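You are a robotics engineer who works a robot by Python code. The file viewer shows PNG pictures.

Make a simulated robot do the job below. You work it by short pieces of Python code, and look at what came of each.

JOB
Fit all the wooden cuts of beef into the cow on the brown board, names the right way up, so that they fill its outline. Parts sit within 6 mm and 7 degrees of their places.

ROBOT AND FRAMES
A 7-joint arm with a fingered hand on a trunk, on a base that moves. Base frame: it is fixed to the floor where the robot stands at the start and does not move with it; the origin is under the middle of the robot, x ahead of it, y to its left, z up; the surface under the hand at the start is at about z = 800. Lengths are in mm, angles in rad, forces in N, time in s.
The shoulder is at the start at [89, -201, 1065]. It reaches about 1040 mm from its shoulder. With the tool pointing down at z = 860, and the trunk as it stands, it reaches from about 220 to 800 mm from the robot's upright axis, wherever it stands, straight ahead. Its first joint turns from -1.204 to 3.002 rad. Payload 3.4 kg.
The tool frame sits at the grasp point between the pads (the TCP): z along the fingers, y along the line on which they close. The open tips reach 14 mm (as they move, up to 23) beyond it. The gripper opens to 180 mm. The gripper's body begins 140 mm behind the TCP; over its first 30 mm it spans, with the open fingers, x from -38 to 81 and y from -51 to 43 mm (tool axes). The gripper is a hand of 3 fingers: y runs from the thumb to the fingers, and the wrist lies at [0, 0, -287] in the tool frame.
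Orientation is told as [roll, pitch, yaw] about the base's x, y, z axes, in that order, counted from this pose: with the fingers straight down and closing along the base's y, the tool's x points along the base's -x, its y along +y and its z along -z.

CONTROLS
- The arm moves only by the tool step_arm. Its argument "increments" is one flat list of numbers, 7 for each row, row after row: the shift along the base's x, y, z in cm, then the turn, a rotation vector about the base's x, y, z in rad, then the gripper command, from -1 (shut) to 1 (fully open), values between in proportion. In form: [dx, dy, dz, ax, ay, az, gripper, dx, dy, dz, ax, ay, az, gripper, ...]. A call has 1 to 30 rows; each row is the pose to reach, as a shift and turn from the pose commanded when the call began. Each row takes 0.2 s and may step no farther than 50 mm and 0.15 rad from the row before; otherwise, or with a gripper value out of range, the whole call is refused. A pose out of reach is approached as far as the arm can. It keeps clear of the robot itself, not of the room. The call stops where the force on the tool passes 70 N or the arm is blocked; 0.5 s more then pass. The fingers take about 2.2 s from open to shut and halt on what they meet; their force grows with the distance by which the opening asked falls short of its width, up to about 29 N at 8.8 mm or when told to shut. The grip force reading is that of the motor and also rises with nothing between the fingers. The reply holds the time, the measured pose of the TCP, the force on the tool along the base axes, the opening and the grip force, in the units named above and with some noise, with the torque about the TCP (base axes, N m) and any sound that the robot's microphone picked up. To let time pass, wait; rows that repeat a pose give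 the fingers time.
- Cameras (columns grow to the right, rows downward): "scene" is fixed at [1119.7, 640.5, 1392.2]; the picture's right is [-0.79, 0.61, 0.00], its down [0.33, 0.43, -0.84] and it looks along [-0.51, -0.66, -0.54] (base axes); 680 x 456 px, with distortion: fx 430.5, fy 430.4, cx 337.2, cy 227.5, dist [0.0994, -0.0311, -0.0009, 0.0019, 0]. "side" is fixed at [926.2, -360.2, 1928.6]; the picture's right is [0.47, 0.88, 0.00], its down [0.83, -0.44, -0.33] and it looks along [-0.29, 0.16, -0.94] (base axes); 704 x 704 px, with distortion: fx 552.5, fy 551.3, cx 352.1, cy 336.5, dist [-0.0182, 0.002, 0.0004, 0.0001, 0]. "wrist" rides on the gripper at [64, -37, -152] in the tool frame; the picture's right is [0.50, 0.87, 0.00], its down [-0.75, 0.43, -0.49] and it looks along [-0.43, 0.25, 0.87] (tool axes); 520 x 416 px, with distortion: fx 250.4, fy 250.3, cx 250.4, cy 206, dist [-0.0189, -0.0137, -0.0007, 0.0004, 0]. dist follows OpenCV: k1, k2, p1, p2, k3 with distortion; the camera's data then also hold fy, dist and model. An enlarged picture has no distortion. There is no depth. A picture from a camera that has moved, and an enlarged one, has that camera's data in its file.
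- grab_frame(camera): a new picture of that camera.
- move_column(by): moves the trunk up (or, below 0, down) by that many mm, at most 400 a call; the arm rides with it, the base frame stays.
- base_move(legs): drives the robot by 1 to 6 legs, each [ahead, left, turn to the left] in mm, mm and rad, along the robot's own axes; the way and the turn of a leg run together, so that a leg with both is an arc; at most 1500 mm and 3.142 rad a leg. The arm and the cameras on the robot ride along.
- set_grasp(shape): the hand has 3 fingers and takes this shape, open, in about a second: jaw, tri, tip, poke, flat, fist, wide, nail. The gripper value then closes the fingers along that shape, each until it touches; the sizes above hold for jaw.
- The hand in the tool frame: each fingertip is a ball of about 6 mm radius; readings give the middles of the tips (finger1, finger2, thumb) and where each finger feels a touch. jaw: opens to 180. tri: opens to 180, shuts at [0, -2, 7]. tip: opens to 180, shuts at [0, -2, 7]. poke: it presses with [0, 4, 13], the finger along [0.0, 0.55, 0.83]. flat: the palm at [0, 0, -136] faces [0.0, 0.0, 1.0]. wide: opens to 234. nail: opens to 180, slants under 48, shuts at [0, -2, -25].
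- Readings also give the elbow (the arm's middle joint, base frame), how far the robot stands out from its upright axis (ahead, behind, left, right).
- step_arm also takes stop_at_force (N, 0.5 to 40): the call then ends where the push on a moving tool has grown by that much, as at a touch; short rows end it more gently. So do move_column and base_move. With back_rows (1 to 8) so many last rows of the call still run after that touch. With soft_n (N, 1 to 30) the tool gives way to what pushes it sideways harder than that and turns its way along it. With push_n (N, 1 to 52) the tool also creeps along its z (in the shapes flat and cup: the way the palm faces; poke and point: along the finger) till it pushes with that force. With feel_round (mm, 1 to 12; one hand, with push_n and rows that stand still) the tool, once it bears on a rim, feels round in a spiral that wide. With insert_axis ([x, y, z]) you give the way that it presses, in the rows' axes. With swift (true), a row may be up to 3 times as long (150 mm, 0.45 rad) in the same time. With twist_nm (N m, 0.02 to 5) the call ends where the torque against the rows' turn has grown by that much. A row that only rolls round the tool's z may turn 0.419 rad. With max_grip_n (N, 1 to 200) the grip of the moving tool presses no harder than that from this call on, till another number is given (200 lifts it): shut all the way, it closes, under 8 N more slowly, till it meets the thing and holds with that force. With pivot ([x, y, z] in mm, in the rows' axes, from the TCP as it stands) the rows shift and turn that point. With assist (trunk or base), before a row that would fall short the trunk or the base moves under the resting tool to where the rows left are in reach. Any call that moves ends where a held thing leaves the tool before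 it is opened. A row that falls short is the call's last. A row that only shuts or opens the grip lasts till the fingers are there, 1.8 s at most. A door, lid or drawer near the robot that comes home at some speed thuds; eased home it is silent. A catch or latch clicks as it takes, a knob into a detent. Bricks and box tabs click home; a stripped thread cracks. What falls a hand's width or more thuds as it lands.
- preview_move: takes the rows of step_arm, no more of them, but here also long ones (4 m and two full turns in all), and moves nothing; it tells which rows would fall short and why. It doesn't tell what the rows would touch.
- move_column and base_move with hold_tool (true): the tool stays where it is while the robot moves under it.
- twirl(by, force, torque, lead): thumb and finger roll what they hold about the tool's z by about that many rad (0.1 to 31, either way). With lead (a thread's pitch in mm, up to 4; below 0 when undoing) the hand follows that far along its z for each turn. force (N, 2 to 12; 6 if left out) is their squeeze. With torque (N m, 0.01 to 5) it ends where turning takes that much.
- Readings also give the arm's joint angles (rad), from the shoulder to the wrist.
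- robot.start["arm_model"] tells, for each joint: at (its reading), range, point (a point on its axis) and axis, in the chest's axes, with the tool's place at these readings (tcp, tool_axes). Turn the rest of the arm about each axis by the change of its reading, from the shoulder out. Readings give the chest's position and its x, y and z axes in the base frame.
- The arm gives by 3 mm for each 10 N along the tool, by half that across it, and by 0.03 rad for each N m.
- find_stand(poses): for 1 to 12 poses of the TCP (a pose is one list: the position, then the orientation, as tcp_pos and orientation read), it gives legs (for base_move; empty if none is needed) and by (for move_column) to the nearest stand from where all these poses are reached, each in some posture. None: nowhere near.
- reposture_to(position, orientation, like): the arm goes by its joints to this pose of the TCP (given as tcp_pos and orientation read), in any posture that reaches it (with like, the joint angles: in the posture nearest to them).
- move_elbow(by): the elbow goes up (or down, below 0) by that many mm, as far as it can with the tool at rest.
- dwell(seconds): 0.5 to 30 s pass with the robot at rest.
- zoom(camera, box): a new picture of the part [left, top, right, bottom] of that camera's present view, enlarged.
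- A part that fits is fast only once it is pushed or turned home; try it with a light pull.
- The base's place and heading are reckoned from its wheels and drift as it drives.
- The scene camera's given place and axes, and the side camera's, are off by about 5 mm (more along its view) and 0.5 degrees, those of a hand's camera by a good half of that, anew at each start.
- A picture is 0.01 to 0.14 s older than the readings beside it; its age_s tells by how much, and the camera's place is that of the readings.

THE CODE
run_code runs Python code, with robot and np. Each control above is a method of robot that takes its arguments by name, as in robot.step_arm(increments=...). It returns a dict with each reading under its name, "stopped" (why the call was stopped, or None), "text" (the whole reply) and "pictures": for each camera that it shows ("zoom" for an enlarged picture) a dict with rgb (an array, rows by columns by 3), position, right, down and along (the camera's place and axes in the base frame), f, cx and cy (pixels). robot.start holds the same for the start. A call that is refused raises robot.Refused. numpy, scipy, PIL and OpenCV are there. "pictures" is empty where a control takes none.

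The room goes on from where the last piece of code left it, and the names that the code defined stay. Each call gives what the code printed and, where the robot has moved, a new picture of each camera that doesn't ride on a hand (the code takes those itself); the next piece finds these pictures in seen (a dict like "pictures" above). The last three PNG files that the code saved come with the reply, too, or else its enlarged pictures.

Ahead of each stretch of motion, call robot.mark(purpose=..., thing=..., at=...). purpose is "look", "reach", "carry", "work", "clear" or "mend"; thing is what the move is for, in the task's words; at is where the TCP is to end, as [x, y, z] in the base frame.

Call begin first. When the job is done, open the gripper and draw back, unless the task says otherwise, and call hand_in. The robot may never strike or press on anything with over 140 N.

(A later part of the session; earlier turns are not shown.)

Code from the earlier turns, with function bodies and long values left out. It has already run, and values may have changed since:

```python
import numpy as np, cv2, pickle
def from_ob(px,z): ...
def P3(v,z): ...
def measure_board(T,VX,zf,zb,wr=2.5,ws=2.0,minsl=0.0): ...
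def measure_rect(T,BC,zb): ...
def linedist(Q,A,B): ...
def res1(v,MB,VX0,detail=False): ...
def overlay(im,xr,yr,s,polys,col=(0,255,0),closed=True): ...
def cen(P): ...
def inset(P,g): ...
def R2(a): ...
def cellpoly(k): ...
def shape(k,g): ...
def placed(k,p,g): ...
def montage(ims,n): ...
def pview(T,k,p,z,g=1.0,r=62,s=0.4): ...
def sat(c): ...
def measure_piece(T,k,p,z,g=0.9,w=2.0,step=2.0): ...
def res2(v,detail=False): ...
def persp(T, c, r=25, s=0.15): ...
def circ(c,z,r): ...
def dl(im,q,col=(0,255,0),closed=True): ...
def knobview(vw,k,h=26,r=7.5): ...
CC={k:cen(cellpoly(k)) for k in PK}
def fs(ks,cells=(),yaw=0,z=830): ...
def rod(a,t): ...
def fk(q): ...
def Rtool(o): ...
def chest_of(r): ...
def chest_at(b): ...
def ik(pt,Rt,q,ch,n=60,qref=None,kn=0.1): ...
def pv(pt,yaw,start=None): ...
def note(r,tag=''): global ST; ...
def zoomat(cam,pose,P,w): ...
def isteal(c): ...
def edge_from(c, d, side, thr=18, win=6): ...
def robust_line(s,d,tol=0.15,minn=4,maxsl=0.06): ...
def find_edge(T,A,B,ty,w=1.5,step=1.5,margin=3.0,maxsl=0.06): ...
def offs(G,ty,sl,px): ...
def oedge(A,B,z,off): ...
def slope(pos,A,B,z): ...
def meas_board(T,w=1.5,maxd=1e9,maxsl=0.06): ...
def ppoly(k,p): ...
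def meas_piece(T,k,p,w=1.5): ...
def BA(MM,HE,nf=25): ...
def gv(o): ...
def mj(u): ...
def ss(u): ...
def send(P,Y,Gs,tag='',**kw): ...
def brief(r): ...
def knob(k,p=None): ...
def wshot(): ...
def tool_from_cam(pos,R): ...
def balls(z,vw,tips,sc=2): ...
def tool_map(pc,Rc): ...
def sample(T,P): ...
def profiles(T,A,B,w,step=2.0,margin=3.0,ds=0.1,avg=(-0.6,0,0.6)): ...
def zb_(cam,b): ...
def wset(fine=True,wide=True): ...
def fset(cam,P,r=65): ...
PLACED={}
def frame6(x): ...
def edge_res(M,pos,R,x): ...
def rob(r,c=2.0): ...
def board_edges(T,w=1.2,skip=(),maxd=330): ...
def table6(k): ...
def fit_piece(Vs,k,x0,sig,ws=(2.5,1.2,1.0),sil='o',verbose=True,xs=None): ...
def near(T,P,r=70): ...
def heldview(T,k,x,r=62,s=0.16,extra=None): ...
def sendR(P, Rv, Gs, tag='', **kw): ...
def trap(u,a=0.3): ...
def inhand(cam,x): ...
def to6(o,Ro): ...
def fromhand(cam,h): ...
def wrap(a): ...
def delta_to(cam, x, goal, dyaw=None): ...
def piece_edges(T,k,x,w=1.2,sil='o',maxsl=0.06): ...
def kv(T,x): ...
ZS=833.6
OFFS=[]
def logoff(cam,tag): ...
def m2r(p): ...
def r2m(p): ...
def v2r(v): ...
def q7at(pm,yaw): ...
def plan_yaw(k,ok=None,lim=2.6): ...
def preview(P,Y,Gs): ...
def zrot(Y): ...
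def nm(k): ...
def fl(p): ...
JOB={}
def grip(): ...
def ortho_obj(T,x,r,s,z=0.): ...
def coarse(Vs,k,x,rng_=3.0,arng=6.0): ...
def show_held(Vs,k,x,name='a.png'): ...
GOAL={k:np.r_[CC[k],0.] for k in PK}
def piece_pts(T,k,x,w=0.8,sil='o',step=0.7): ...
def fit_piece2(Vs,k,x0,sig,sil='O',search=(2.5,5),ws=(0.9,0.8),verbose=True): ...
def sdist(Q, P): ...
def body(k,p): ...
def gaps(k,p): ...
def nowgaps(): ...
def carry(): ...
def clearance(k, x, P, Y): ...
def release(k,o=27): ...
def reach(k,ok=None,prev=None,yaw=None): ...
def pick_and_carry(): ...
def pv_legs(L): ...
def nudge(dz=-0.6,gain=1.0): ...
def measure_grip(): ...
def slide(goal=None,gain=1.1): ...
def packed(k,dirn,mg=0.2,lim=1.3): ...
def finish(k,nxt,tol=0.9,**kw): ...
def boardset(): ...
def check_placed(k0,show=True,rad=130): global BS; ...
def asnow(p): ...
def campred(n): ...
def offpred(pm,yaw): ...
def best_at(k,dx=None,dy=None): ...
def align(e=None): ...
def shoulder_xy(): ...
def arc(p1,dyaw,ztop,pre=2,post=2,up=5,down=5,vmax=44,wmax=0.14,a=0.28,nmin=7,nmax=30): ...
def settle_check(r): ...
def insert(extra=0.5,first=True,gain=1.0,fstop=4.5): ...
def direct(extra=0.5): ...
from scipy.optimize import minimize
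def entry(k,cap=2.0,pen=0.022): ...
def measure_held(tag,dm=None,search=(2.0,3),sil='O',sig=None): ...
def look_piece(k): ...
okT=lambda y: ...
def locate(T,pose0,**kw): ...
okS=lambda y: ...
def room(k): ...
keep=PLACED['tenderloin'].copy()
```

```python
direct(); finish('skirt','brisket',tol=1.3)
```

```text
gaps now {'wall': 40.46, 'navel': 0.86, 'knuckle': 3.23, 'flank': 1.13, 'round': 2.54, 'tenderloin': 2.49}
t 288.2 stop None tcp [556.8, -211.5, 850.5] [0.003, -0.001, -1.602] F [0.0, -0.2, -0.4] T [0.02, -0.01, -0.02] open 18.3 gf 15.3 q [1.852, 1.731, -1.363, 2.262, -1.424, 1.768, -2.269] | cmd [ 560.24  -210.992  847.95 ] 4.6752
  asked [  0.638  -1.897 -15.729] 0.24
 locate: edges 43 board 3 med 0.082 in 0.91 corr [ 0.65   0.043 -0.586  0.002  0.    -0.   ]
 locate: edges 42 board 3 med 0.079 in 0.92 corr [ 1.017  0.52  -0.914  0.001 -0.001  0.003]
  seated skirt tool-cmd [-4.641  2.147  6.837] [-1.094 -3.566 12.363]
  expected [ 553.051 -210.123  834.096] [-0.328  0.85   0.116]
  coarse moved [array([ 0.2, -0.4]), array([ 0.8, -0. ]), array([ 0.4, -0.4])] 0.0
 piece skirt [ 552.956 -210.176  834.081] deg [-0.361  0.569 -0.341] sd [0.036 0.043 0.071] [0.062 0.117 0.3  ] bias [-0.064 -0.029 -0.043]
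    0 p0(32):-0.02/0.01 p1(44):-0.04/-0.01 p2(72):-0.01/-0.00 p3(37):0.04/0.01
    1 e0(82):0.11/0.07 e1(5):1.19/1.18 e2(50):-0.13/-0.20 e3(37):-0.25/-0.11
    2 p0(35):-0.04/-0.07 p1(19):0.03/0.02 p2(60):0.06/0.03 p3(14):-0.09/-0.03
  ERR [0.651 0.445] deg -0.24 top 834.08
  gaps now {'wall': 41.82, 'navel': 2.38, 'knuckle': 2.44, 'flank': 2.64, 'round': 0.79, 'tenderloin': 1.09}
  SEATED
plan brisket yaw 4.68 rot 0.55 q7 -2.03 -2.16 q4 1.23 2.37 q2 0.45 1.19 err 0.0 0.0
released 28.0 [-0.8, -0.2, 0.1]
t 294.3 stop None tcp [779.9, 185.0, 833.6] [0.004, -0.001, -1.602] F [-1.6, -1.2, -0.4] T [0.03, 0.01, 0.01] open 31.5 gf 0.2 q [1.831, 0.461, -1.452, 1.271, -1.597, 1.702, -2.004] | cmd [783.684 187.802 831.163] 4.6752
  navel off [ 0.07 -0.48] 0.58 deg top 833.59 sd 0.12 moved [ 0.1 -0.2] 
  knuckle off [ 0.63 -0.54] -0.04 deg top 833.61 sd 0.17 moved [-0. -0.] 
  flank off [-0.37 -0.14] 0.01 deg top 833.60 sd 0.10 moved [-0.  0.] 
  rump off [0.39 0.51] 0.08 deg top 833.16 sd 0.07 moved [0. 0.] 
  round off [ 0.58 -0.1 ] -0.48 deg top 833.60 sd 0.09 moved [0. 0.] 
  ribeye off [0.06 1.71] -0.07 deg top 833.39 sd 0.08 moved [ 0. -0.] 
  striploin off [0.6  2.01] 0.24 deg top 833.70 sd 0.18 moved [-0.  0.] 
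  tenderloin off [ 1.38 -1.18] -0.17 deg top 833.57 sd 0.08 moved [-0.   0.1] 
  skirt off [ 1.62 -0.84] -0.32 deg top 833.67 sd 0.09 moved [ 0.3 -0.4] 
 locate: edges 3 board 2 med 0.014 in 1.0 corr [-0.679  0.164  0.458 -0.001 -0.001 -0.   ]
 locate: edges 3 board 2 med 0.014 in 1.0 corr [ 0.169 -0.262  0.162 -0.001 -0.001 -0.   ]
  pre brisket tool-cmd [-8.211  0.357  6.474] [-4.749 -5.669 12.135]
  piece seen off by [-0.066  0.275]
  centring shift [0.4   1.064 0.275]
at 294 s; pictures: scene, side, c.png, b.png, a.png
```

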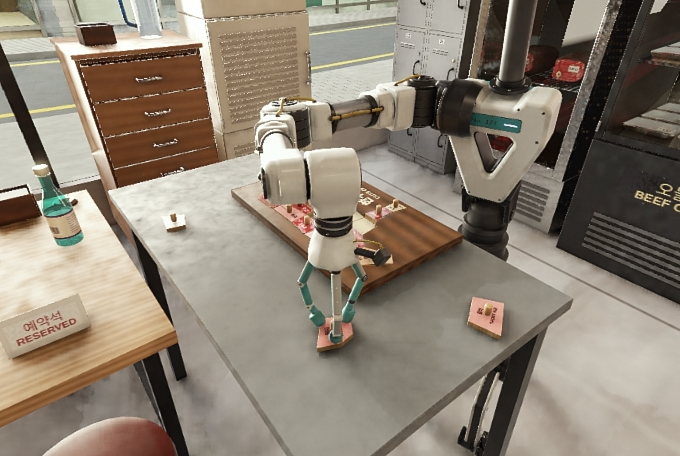

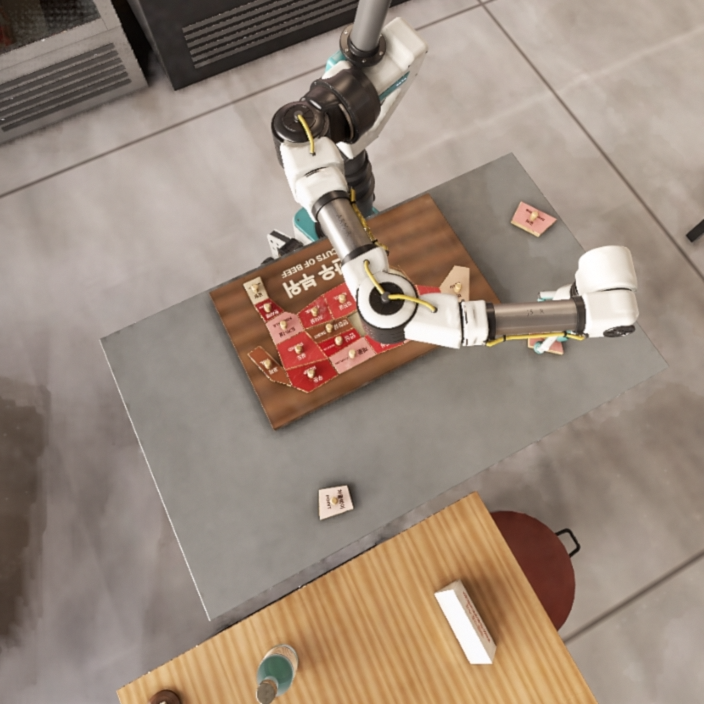

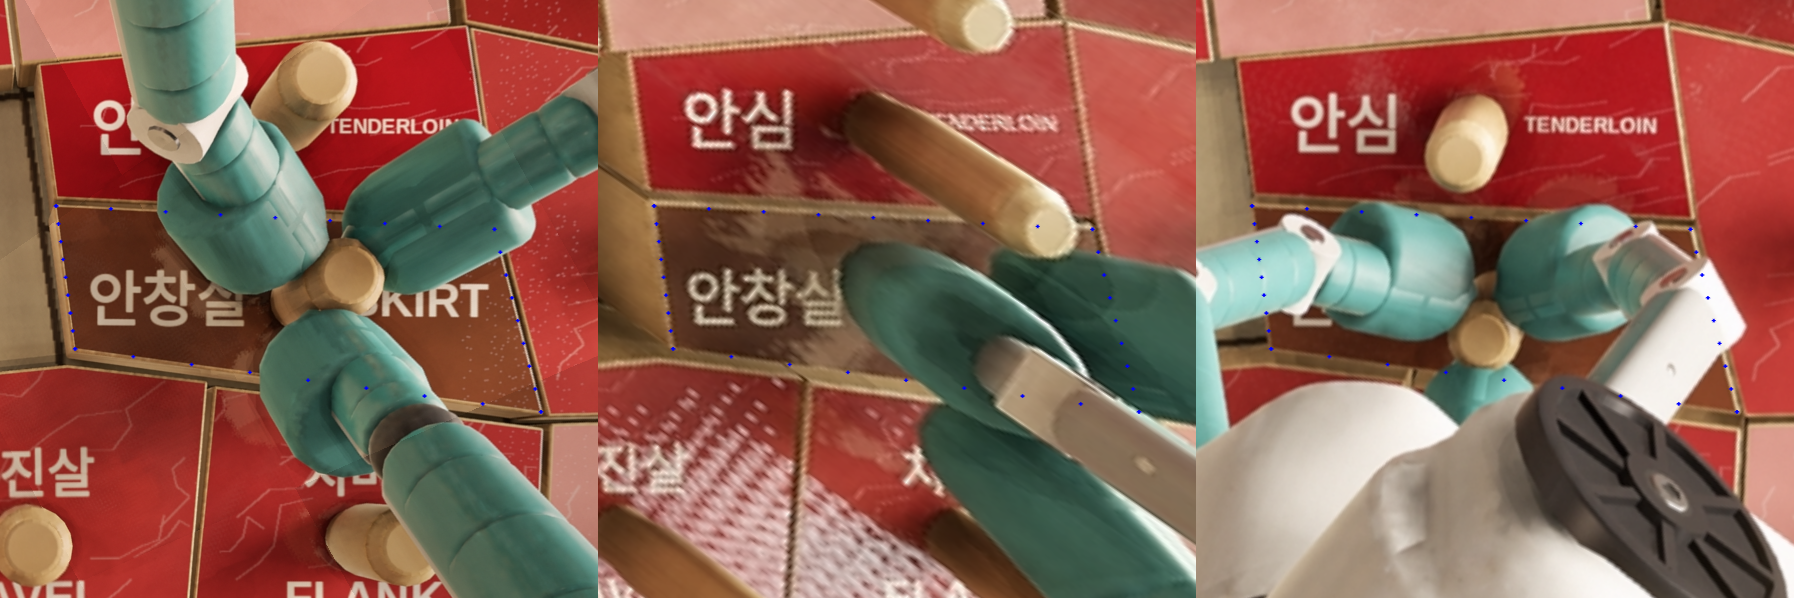

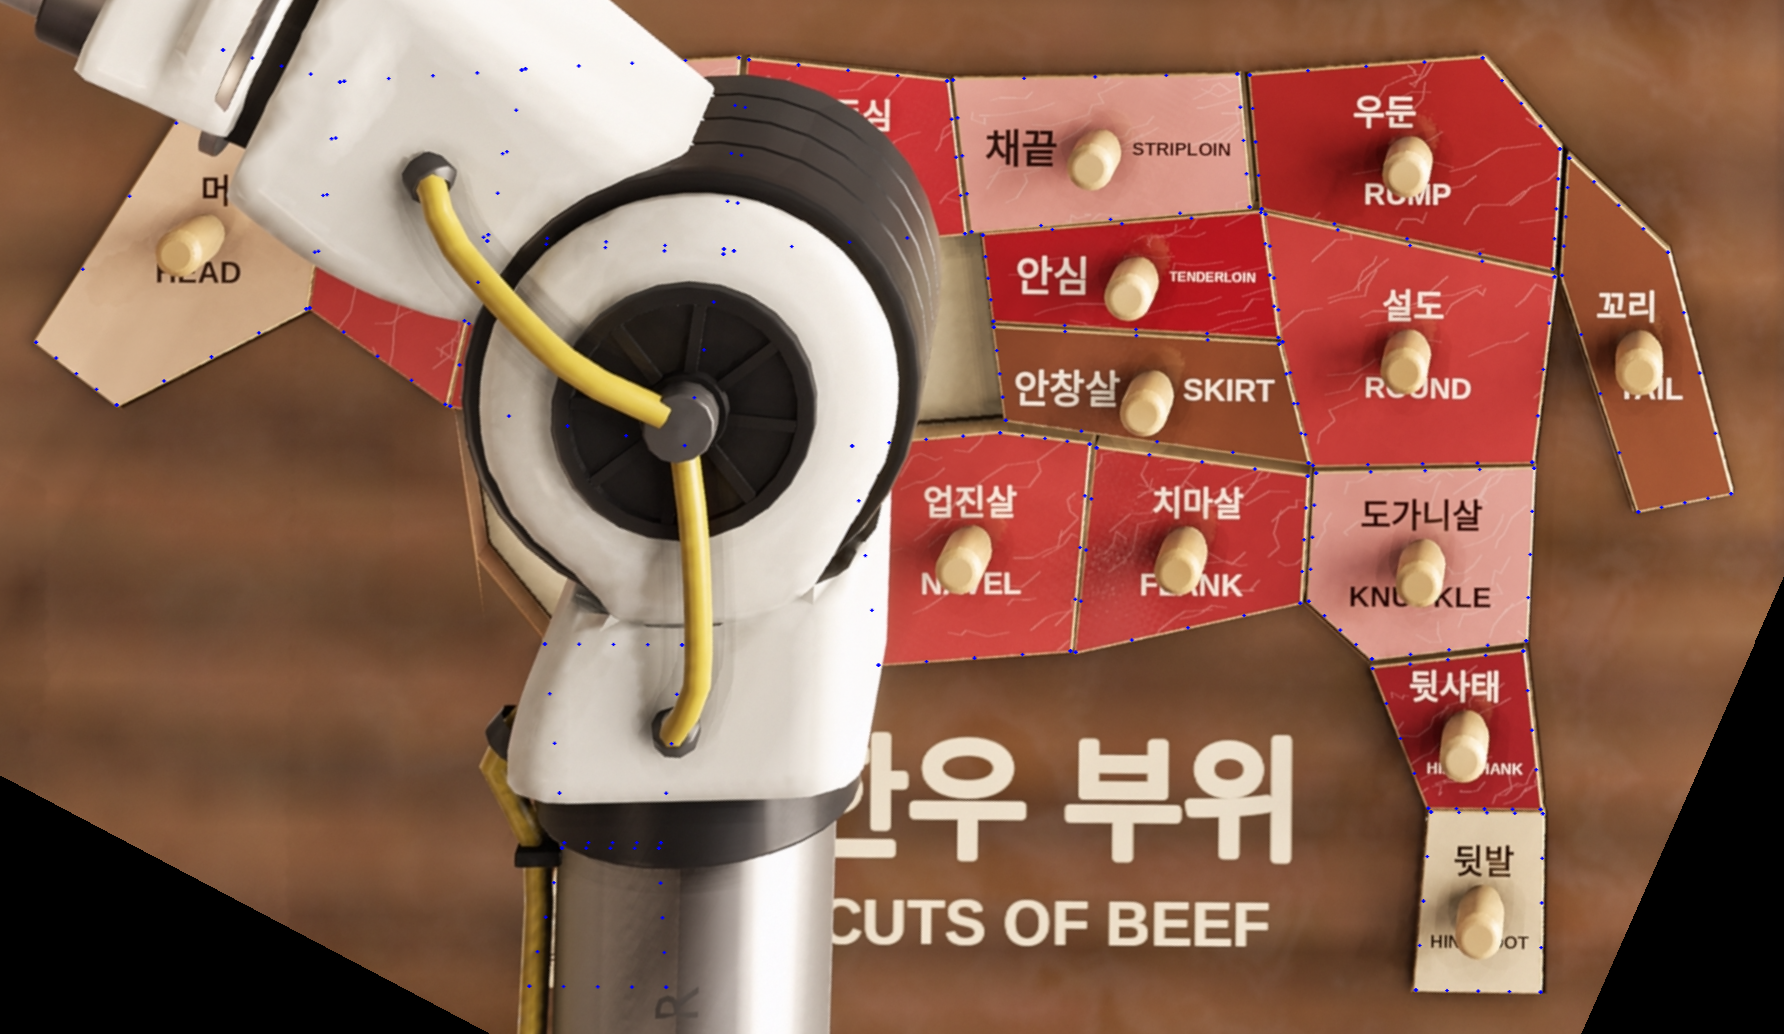

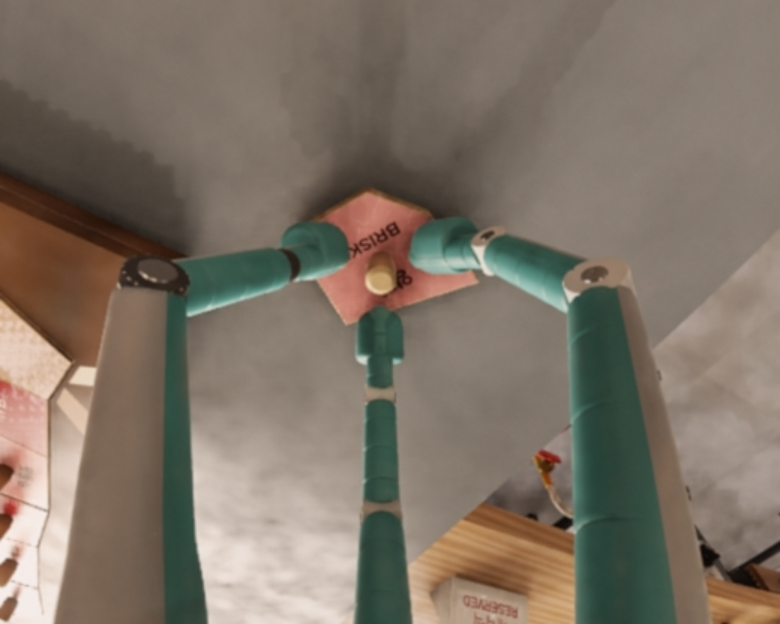

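```python
PLACED['navel']=np.r_[CC['navel']+[0.03,-0.3],ZS,np.radians(0.65),0,0]
packed('brisket',(0,1),mg=0.1,lim=1.0); pick_and_carry()
```

```text
goal brisket [0.081 0.516] -0.01
t 295.7 stop None tcp [781.1, 187.4, 832.5] [0.003, -0.001, -1.602] F [0.2, 0.0, -0.2] T [0.0, -0.01, 0.03] open 18.4 gf 14.9 q [1.831, 0.456, -1.452, 1.265, -1.597, 1.702, -2.004] | cmd [784.091 188.864 831.163] 4.6752
  touch [[6.5, 3.9, 4.9], [-3.2, 2.5, 4.9], [1.8, -8.5, 4.8]]
 locate: edges 1 board 1 med 0.002 in 1.0 corr [-0.117 -0.002 -0.105 -0.    -0.     0.   ]
  grip brisket tool-cmd [-8.374  0.327  6.568] [-4.871 -5.557 11.97 ]
  coarse moved [array([-0.7,  0.4]), array([-0.6,  1.3]), array([-0.9,  1.3])] -3.0
 piece brisket [773.534 190.006 817.681] deg [-34.342  -1.379   0.21 ] sd [0.065 0.063 0.152] [0.136 0.32  0.304] bias [-0.046  0.016  0.051]
    0 O0(40):0.46/0.03 O1(45):0.04/-0.01 p2(48):0.01/-0.28 p3(38):-0.05/-0.13 p4(10):0.21/-0.22
    1 O0(68):-0.14/-0.30 O2(53):-0.02/0.14 e3(25):0.39/0.36 e4(49):0.62/0.83
    2 e0(74):-0.06/0.07 e1(22):0.07/-0.01 O4(39):0.12/-0.05
  piece in tool [ 0.853 -2.318 20.033] turned by -2.89
  entry offset [ 0.41  -1.306] 0.3 {'wall': 1.26, 'neck': 3.91, 'foreshank': 2.29, 'shoulder': 1.26} | at goal {'wall': 0.1, 'neck': 3.12, 'foreshank': 1.71, 'shoulder': 1.66}
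t 299.5 stop None tcp [517.5, -41.4, 866.9] [0.003, -0.001, -0.994] F [0.6, 0.1, -0.5] T [0.01, 0.03, 0.01] open 17.8 gf 15.4 q [1.899, 1.171, -1.356, 2.379, -1.333, 1.751, -2.187] | cmd [520.514 -39.195 863.07 ] 5.2795
 locate: edges 29 board 5 med 0.079 in 0.86 corr [ 0.451  0.614 -1.125  0.002 -0.001  0.001]
  hover brisket tool-cmd [-6.417  0.426  7.582] [ 1.054 -3.745 14.523]
  expected [511.767 -39.307 850.608] [ 0.434 -1.145 -0.407]
  coarse moved [array([-0.2,  0.6]), array([-0.6, -0.6]), array([-0.2,  0.4])] 0.5
 piece brisket [511.523 -39.14  850.706] deg [ 1.01  -0.153 -0.41 ] sd [0.058 0.063 0.14 ] [0.131 0.193 0.317] bias [ 0.038 -0.069  0.018]
    0 O0(53):0.02/-0.03 O1(45):0.01/-0.00 p2(56):-0.06/0.01 p3(38):0.06/0.07 p4(9):0.18/-0.30
    1 e0(80):-0.07/0.33 O1(7):-0.12/0.09 e3(35):-0.27/-0.21 e4(51):-0.35/-0.04
    2 e0(56):-0.22/0.05 e1(57):0.01/0.10 O4(40):-0.03/0.07
  ERR [-0.144 -0.528] deg 1.02 top 850.71
  gaps now {'wall': -0.08, 'neck': 3.67, 'foreshank': 1.64, 'shoulder': 1.56}
at 300 s; pictures: scene, side, c.png, a.png
```

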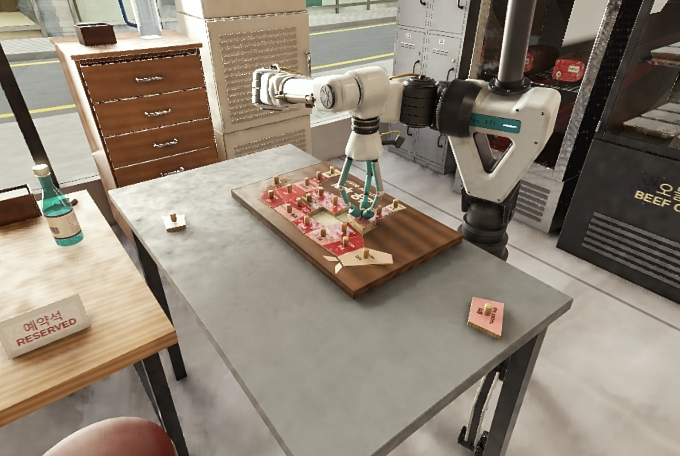

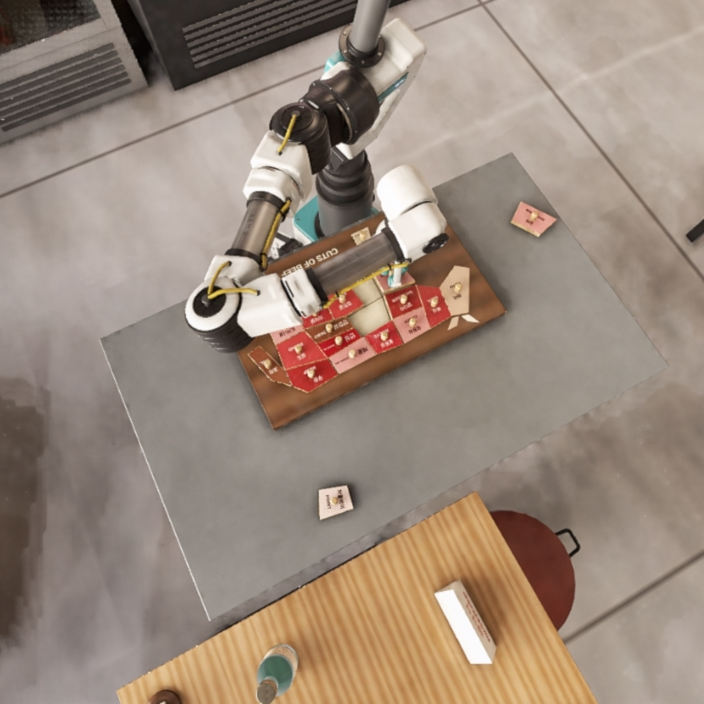

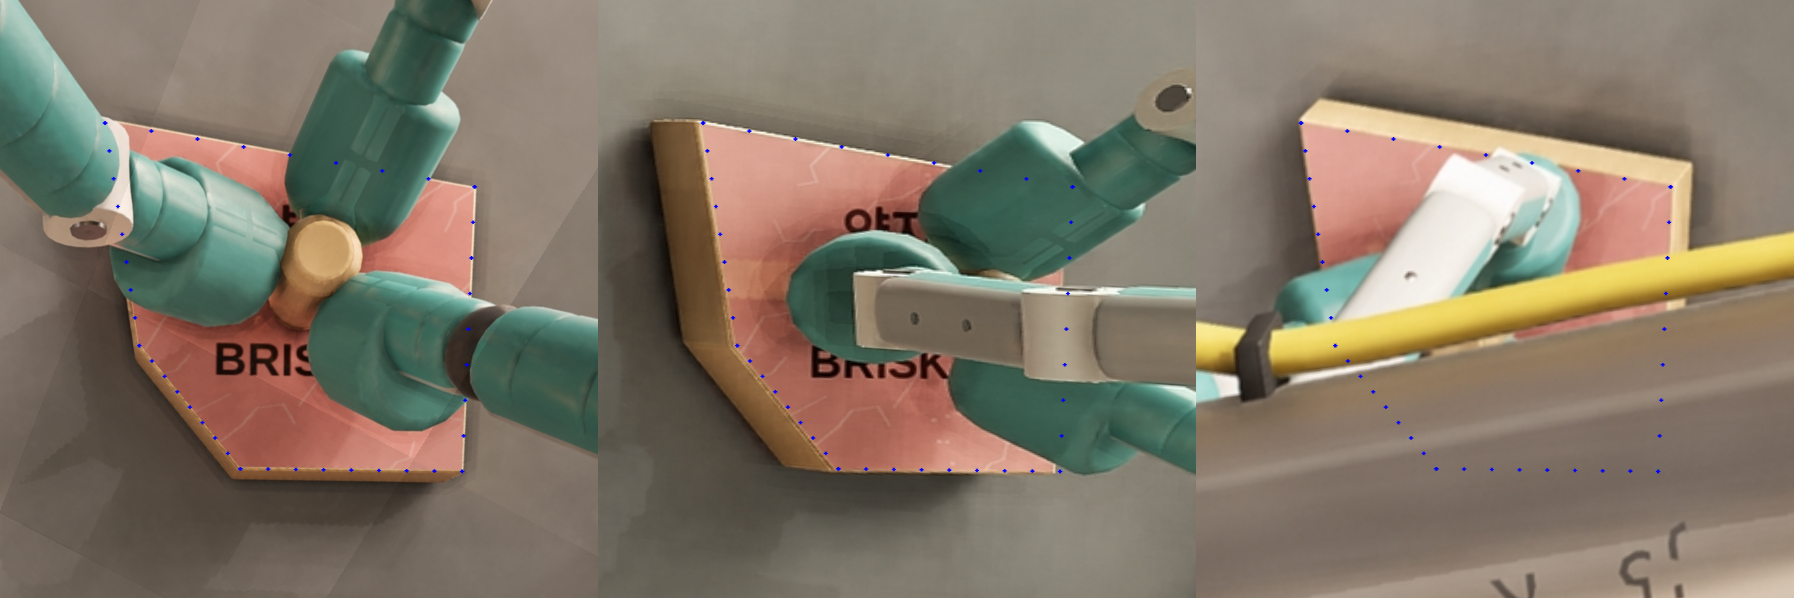

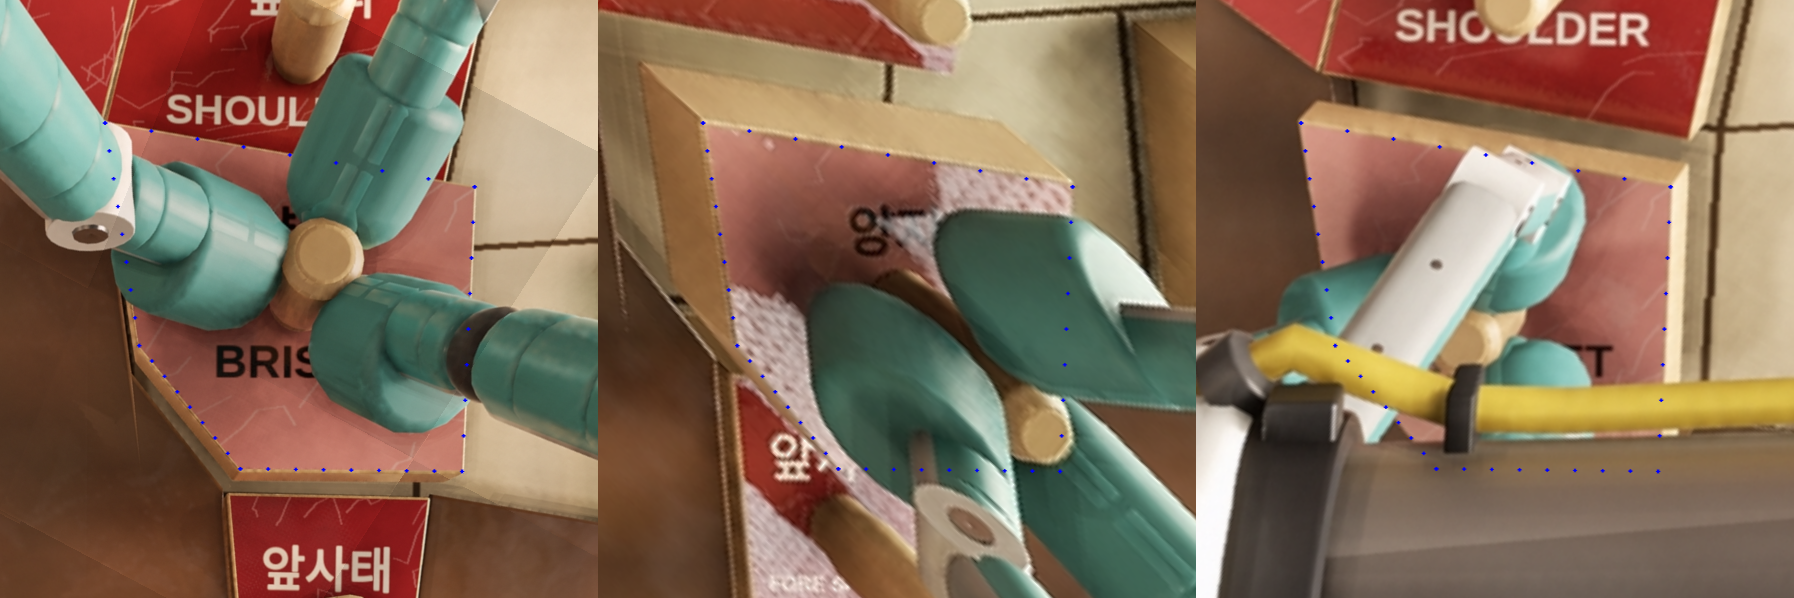

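```python
gp_=align(JOB['e']-[0.15,0,0])
if gp_>0.15:
    insert(first=gp_<0.6)
    finish('brisket','point',tol=0.9)
```

```text
t 300.5 stop None tcp [518.0, -42.7, 861.3] [0.001, 0.003, -1.008] F [-0.2, 0.3, 0.6] T [0.02, 0.02, -0.01] open 17.4 gf 15.4 q [1.887, 1.18, -1.361, 2.381, -1.346, 1.744, -2.18] | cmd [520.919 -40.006 858.763] 5.2669
  asked [ 0.409 -0.809 -4.307] -0.72
 locate: edges 31 board 5 med 0.089 in 0.89 corr [-0.262 -0.05   0.451 -0.001  0.    -0.001]
 locate: edges 28 board 5 med 0.072 in 0.89 corr [-0.294  0.194  1.228  0.002 -0.001  0.001]
  mouth brisket tool-cmd [-6.152 -0.181  6.497] [ 2.131 -1.801 12.638]
  expected [512.148 -40.499 845.32 ] [ 0.178 -0.095 -0.295]
  coarse moved [array([-0.2,  0.2]), array([0., 0.]), array([-0.2, -0.6])] 0.5
 piece brisket [511.967 -40.567 845.57 ] deg [ 0.443 -0.556  0.152] sd [0.058 0.061 0.128] [0.123 0.196 0.282] bias [ 0.033 -0.047  0.052]
    0 O0(54):-0.01/0.04 O1(46):0.02/-0.02 p2(55):-0.13/0.04 p3(38):0.03/0.06 p4(10):0.06/-0.38
    1 e0(61):0.04/-0.16 O1(5):-0.08/-0.06 e3(26):-0.27/-0.28 e4(43):0.09/0.35
    2 e0(53):-0.33/0.08 e1(57):0.04/0.30 O3(9):0.44/0.53 O4(40):-0.23/-0.01
  ERR [ 0.221 -2.011] deg 0.45 top 845.57
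  gaps now {'wall': 1.15, 'neck': 4.62, 'foreshank': 2.1, 'shoulder': 1.26}
t 302.2 stop None tcp [518.8, -40.3, 849.6] [0.002, -0.002, -1.018] F [0.4, -0.6, 1.1] T [-0.01, 0.03, 0.0] open 17.6 gf 14.7 q [1.887, 1.175, -1.401, 2.388, -1.377, 1.717, -2.168] | cmd [520.713 -38.016 846.292] 5.259
  asked [ -0.218   1.989 -12.471] -0.45
 locate: edges 26 board 5 med 0.061 in 0.92 corr [ 0.298  1.046 -0.098  0.001  0.001  0.002]
 locate: edges 27 board 5 med 0.065 in 0.89 corr [ 0.808  0.332 -0.494 -0.003 -0.001 -0.001]
  seated brisket tool-cmd [-5.412  0.198  7.295] [-0.095 -3.939 13.068]
  expected [512.541 -38.22  833.893] [ 0.014 -0.681  0.033]
  coarse moved [array([-0.6,  0.4]), array([0.2, 0.2]), array([ 0.4, -0. ])] -1.0
 piece brisket [512.319 -38.339 833.47 ] deg [-0.036 -0.457  0.255] sd [0.061 0.066 0.118] [0.146 0.224 0.249] bias [0.089 0.003 0.046]
    0 p0(43):-0.02/-0.03 p1(41):0.04/0.01 p2(54):0.03/0.02 p3(36):0.01/-0.02 p4(8):-0.11/0.19
    1 e0(51):0.12/0.37 e1(5):-0.01/-0.02 e2(7):-0.14/-0.05 e3(38):0.02/0.04 e4(53):-0.22/-0.11
    2 e0(73):0.09/0.21 e1(56):-0.10/-0.08 e4(41):0.09/0.16
  ERR [0.559 0.231] deg -0.03 top 833.47
  gaps now {'wall': -0.02, 'neck': 2.61, 'foreshank': 2.24, 'shoulder': 1.14}
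  SEATED
plan point yaw 4.18 rot -1.29 q7 -2.59 -0.01 q4 0.95 2.43 q2 1.23 1.42 err 0.0 0.0
released 25.7 [-0.1, -0.1, -0.3]
t 308.4 stop None tcp [867.5, -367.7, 832.5] [-0.001, 0.003, -2.094] F [0.9, -0.5, -0.2] T [0.01, 0.01, 0.02] open 31.7 gf 0.1 q [1.822, 1.25, -1.4, 0.988, -1.676, 1.726, -2.587] | cmd [ 870.003 -365.481  830.994] 4.18
  forefoot off [-0.1   0.28] 0.15 deg top 833.57 sd 0.16 moved [-0. -0.] 
  neck off [0.51 1.57] -0.13 deg top 833.40 sd 0.11 moved [ 0. -0.] 
  foreshank off [-0.66  0.08] 0.39 deg top 833.64 sd 0.08 moved [-0.1  0.1] 
  navel off [ 0.01 -0.29] 0.65 deg top 833.39 sd 0.07 moved [-0.  0.] 
  chuck off [0.65 2.67] -0.05 deg top 833.60 sd 0.16 moved [-0.   0.1] 
  shoulder off [1.14 2.25] 0.37 deg top 833.75 sd 0.08 moved [ 0.1 -0.1] 
  brisket off [0.85 0.88] -0.12 deg top 833.62 sd 0.14 moved [0.2 0.1] 
 locate: edges 2 board 2 med 0.005 in 1.0 corr [ 0.489 -0.983  0.022  0.     0.     0.   ]
 locate: edges 2 board 2 med 0.006 in 1.0 corr [-0.006 -0.258  0.018  0.    -0.     0.   ]
  pre point tool-cmd [-4.651  5.287  6.399] [-3.279 -1.28  14.736]
  piece seen off by [-0.136  0.248]
  centring shift [-0.632 -0.628  0.519]
at 308 s; pictures: scene, side, c.png, b.png, a.png
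```

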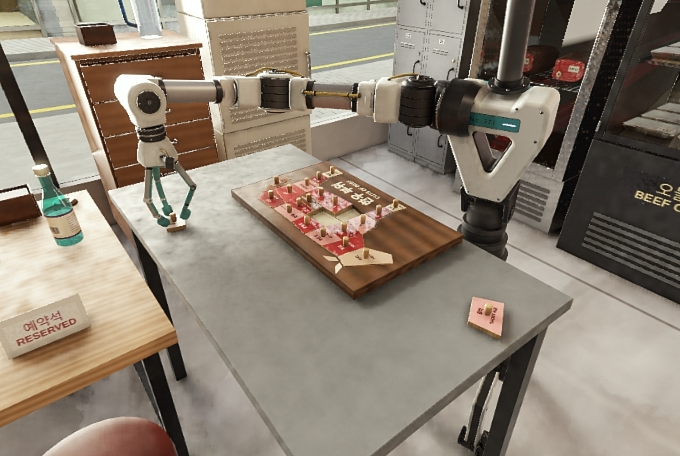

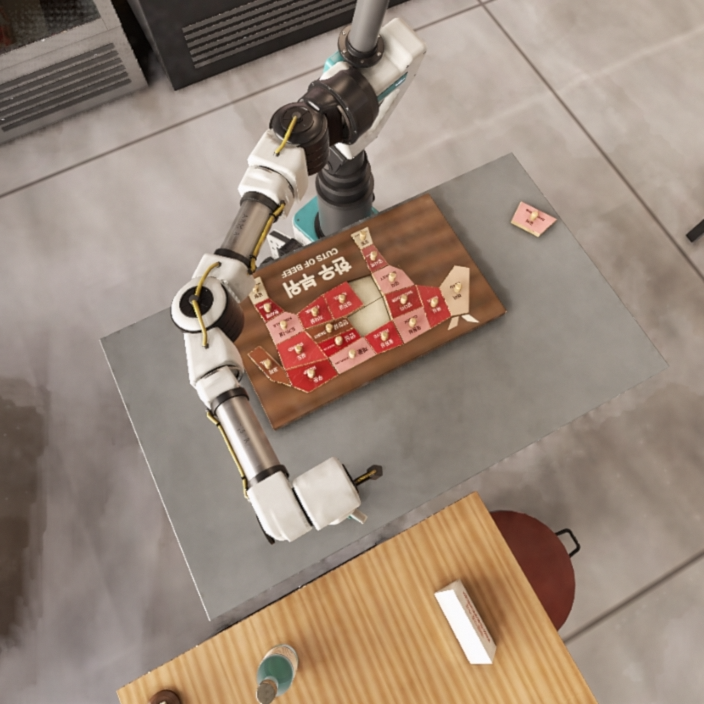

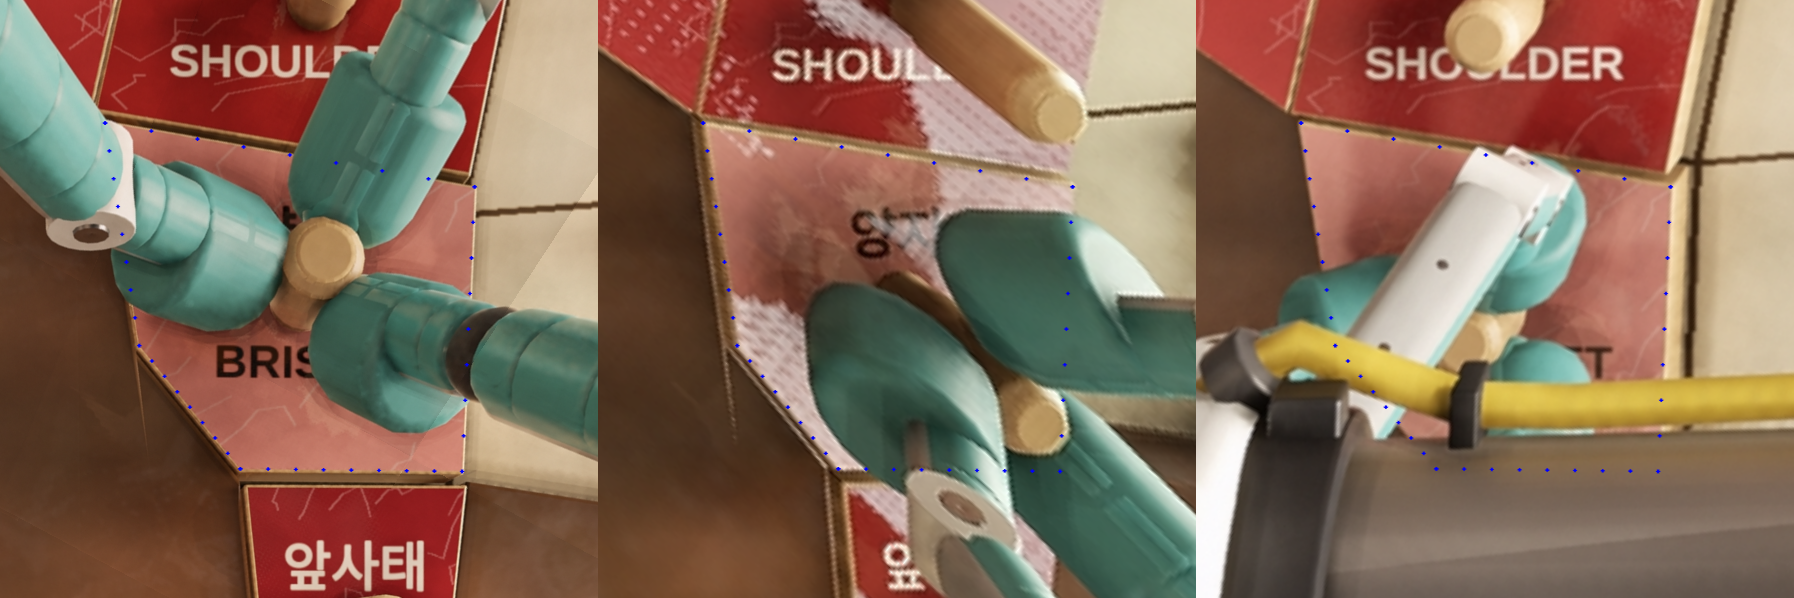

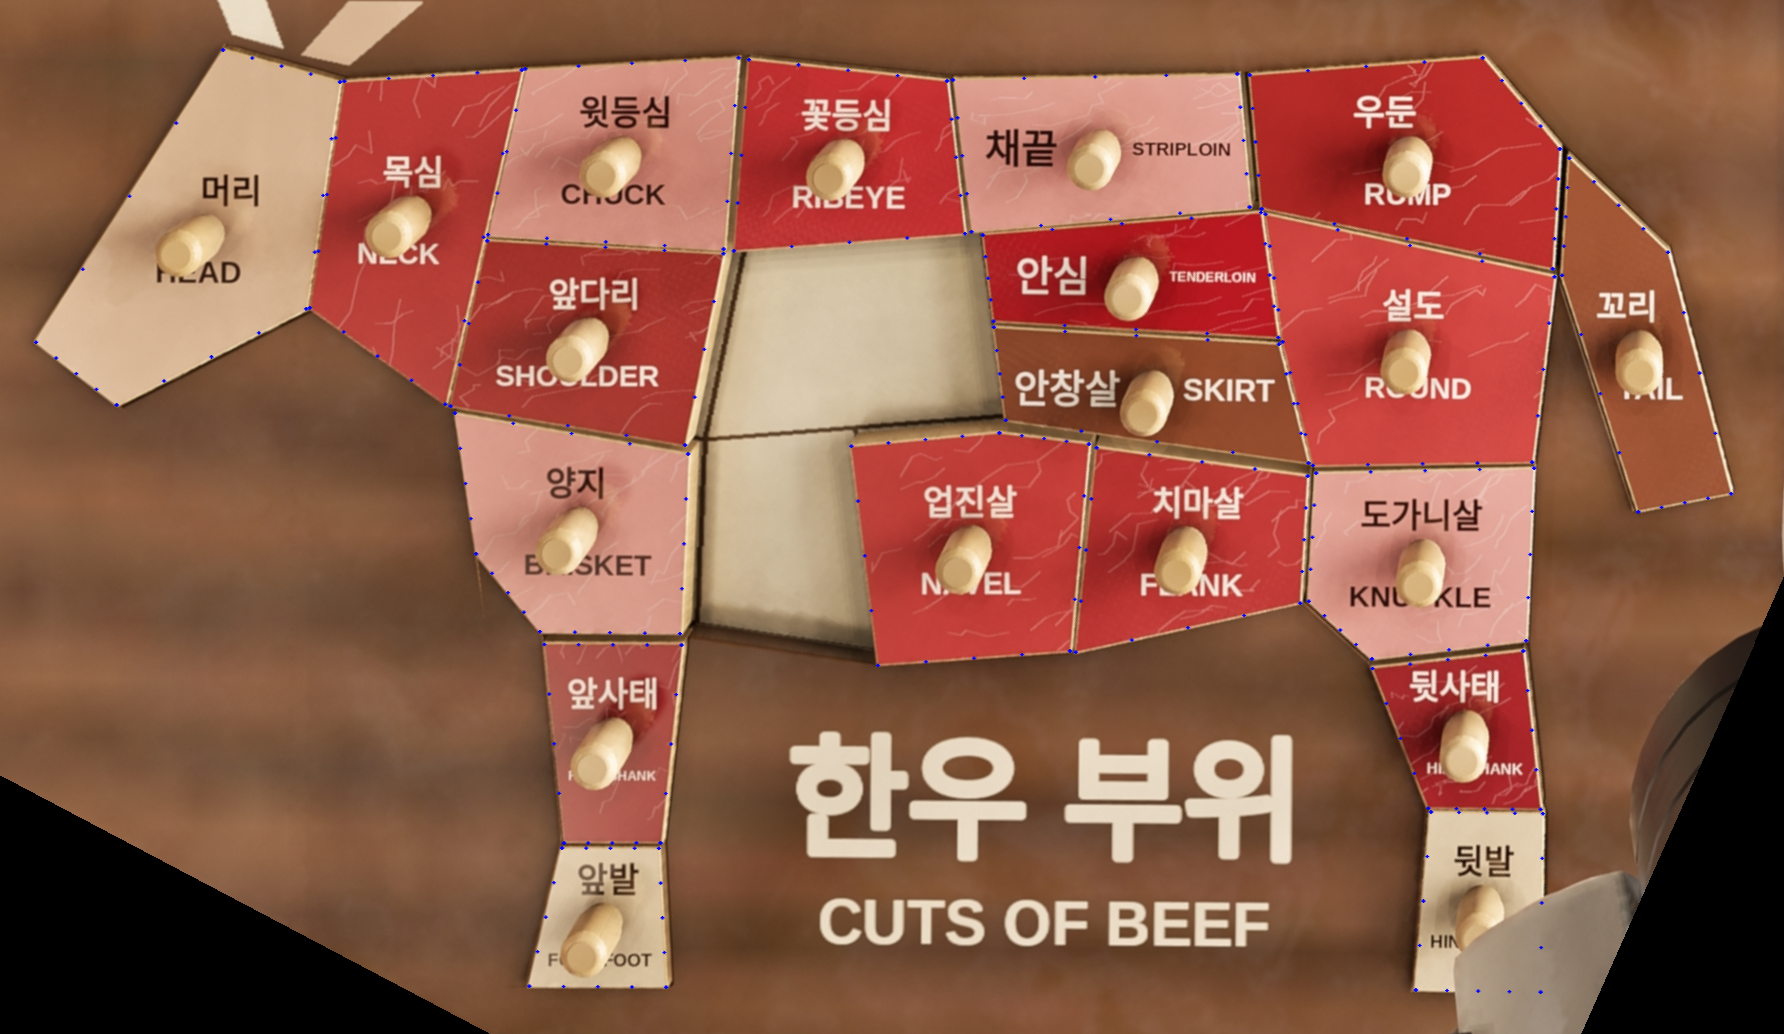

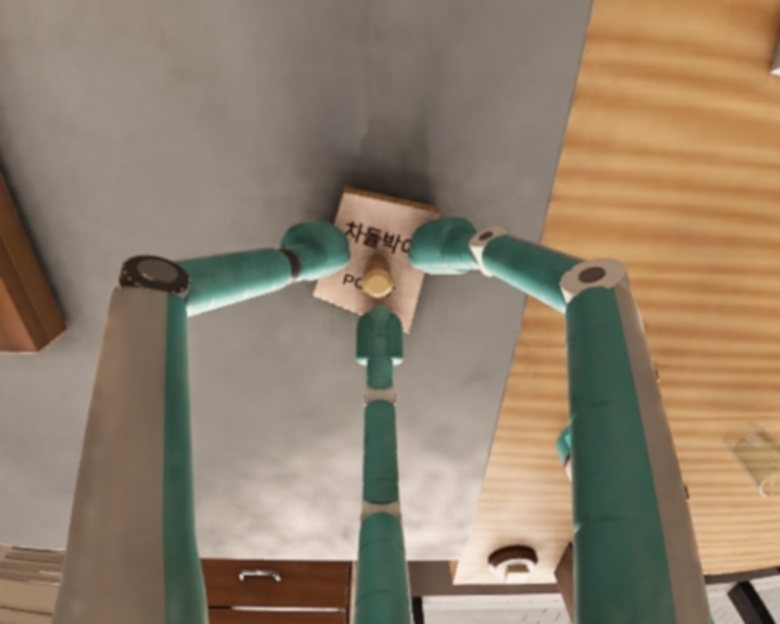

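```python
packed('point',(-1,0),mg=0.2,lim=0.6); grip()
```

```text
goal point [-0.402 -0.031] -0.01
t 310.2 stop None tcp [866.8, -369.4, 832.8] [-0.001, 0.003, -2.096] F [-0.2, 0.2, 0.1] T [0.01, -0.02, 0.02] open 16.9 gf 15.0 q [1.822, 1.251, -1.398, 0.99, -1.676, 1.726, -2.59] | cmd [ 869.368 -366.105  830.994] 4.18
  touch [[2.5, 2.4, 4.7], [-6.0, 3.1, 4.8], [0.1, -8.7, 6.0]]
 locate: no landmarks, kept the guess
  grip point tool-cmd [-4.647  5.283  6.399] [-3.279 -1.28  14.736]
  coarse moved [array([-1.3, -2.1]), array([-1.5, -3.3]), array([-1.2, -3.7])] -4.5
 piece point [ 861.873 -361.909  817.876] deg [68.497  0.143 -0.076] sd [0.058 0.13  0.249] [0.142 0.315 0.337] bias [0.071 0.069 0.   ]
    0 p0(55):0.04/-0.01 O1(29):-0.07/0.01 O2(39):0.03/-0.02 p3(25):0.09/0.07
    1 e0(60):-0.02/-0.30 O1(33):0.30/0.16 e3(54):-0.58/-0.66
  piece in tool [-2.311 -1.991 19.518] turned by -5.18
at 310 s; pictures: scene, side, a.png
```

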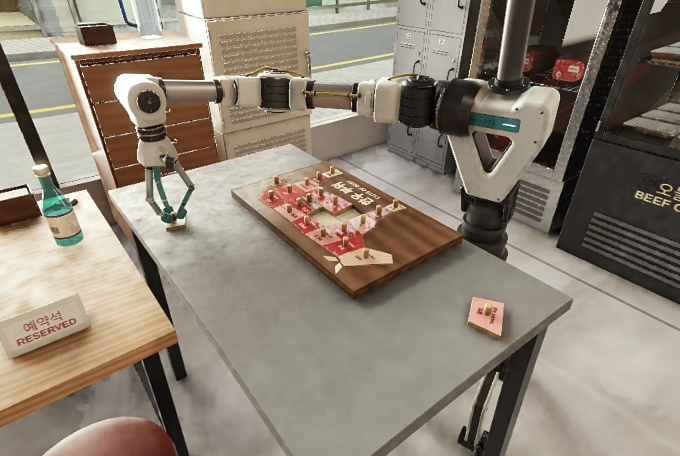

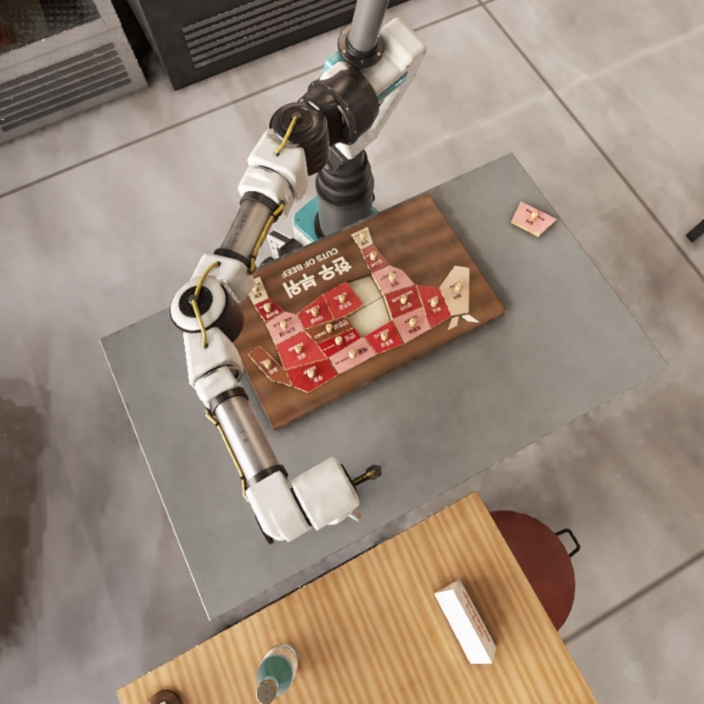

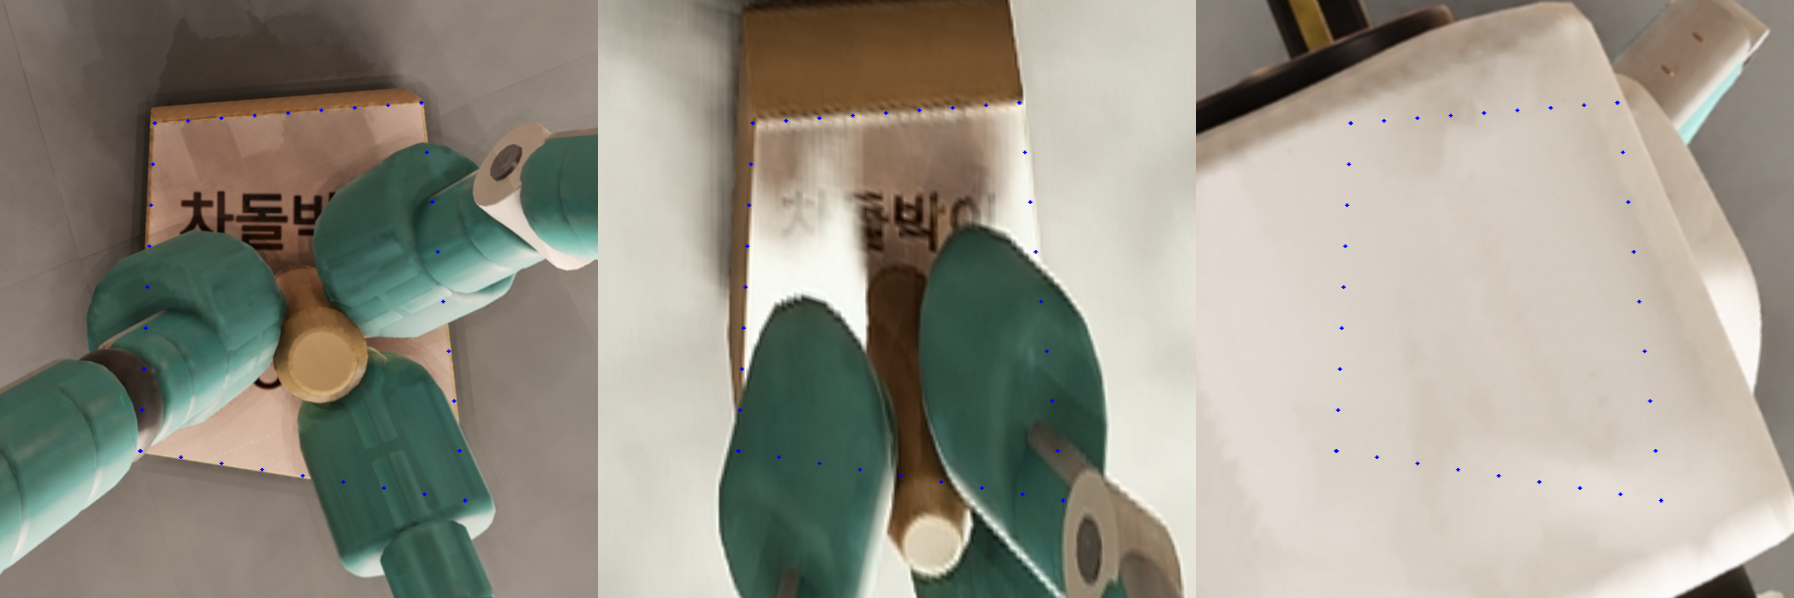

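```python
OFFS.pop(); carry()
```

```text
entry offset [1.416 0.528] 0.05 {'wall': 1.51, 'foreshank': 2.84, 'navel': 1.51, 'shoulder': 3.01, 'brisket': 1.51} | at goal {'wall': 0.2, 'foreshank': 2.01, 'navel': 1.12, 'shoulder': 4.31, 'brisket': 2.13}
t 314.6 stop None tcp [509.5, -102.2, 865.2] [0.002, -0.003, 2.994] F [0.4, -0.3, 0.8] T [0.0, -0.03, -0.01] open 17.0 gf 14.8 q [1.824, 1.405, -1.278, 2.424, -1.33, 1.777, -0.08] | cmd [512.317 -99.594 862.872] 2.9852
 locate: edges 40 board 1 med 0.121 in 0.79 corr [ 0.108  0.296 -0.489  0.     0.     0.001]
  hover point tool-cmd [-5.301 -0.602  6.713] [-2.174  5.896 14.359]
  expected [504.896 -97.941 850.075] [ 0.017 -0.007  0.029]
  coarse moved [array([-0.2,  0.2]), array([-0.2,  0. ]), array([-0.2,  0.4])] -1.5
 piece point [505.139 -97.714 850.536] deg [-1.143 -0.837  0.163] sd [0.078 0.056 0.129] [0.133 0.284 0.219] bias [-0.052  0.001 -0.132]
    0 p0(60):0.04/0.01 O1(30):-0.04/-0.01 O2(38):-0.03/-0.08 p3(25):0.08/0.21
    1 e0(59):-0.20/-0.18 O1(14):-0.10/0.88 O2(32):0.14/0.02 e3(71):-0.30/-0.14
    2 e0(60):-0.14/-0.18 e1(71):-0.02/-0.04 O2(22):0.84/0.81 O3(31):-0.26/-0.27
  ERR [1.613 0.482] deg -1.14 top 850.54
  gaps now {'wall': 1.09, 'foreshank': 3.43, 'navel': 0.79, 'shoulder': 3.39, 'brisket': 1.21}
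at 315 s; pictures: scene, side, a.png
```

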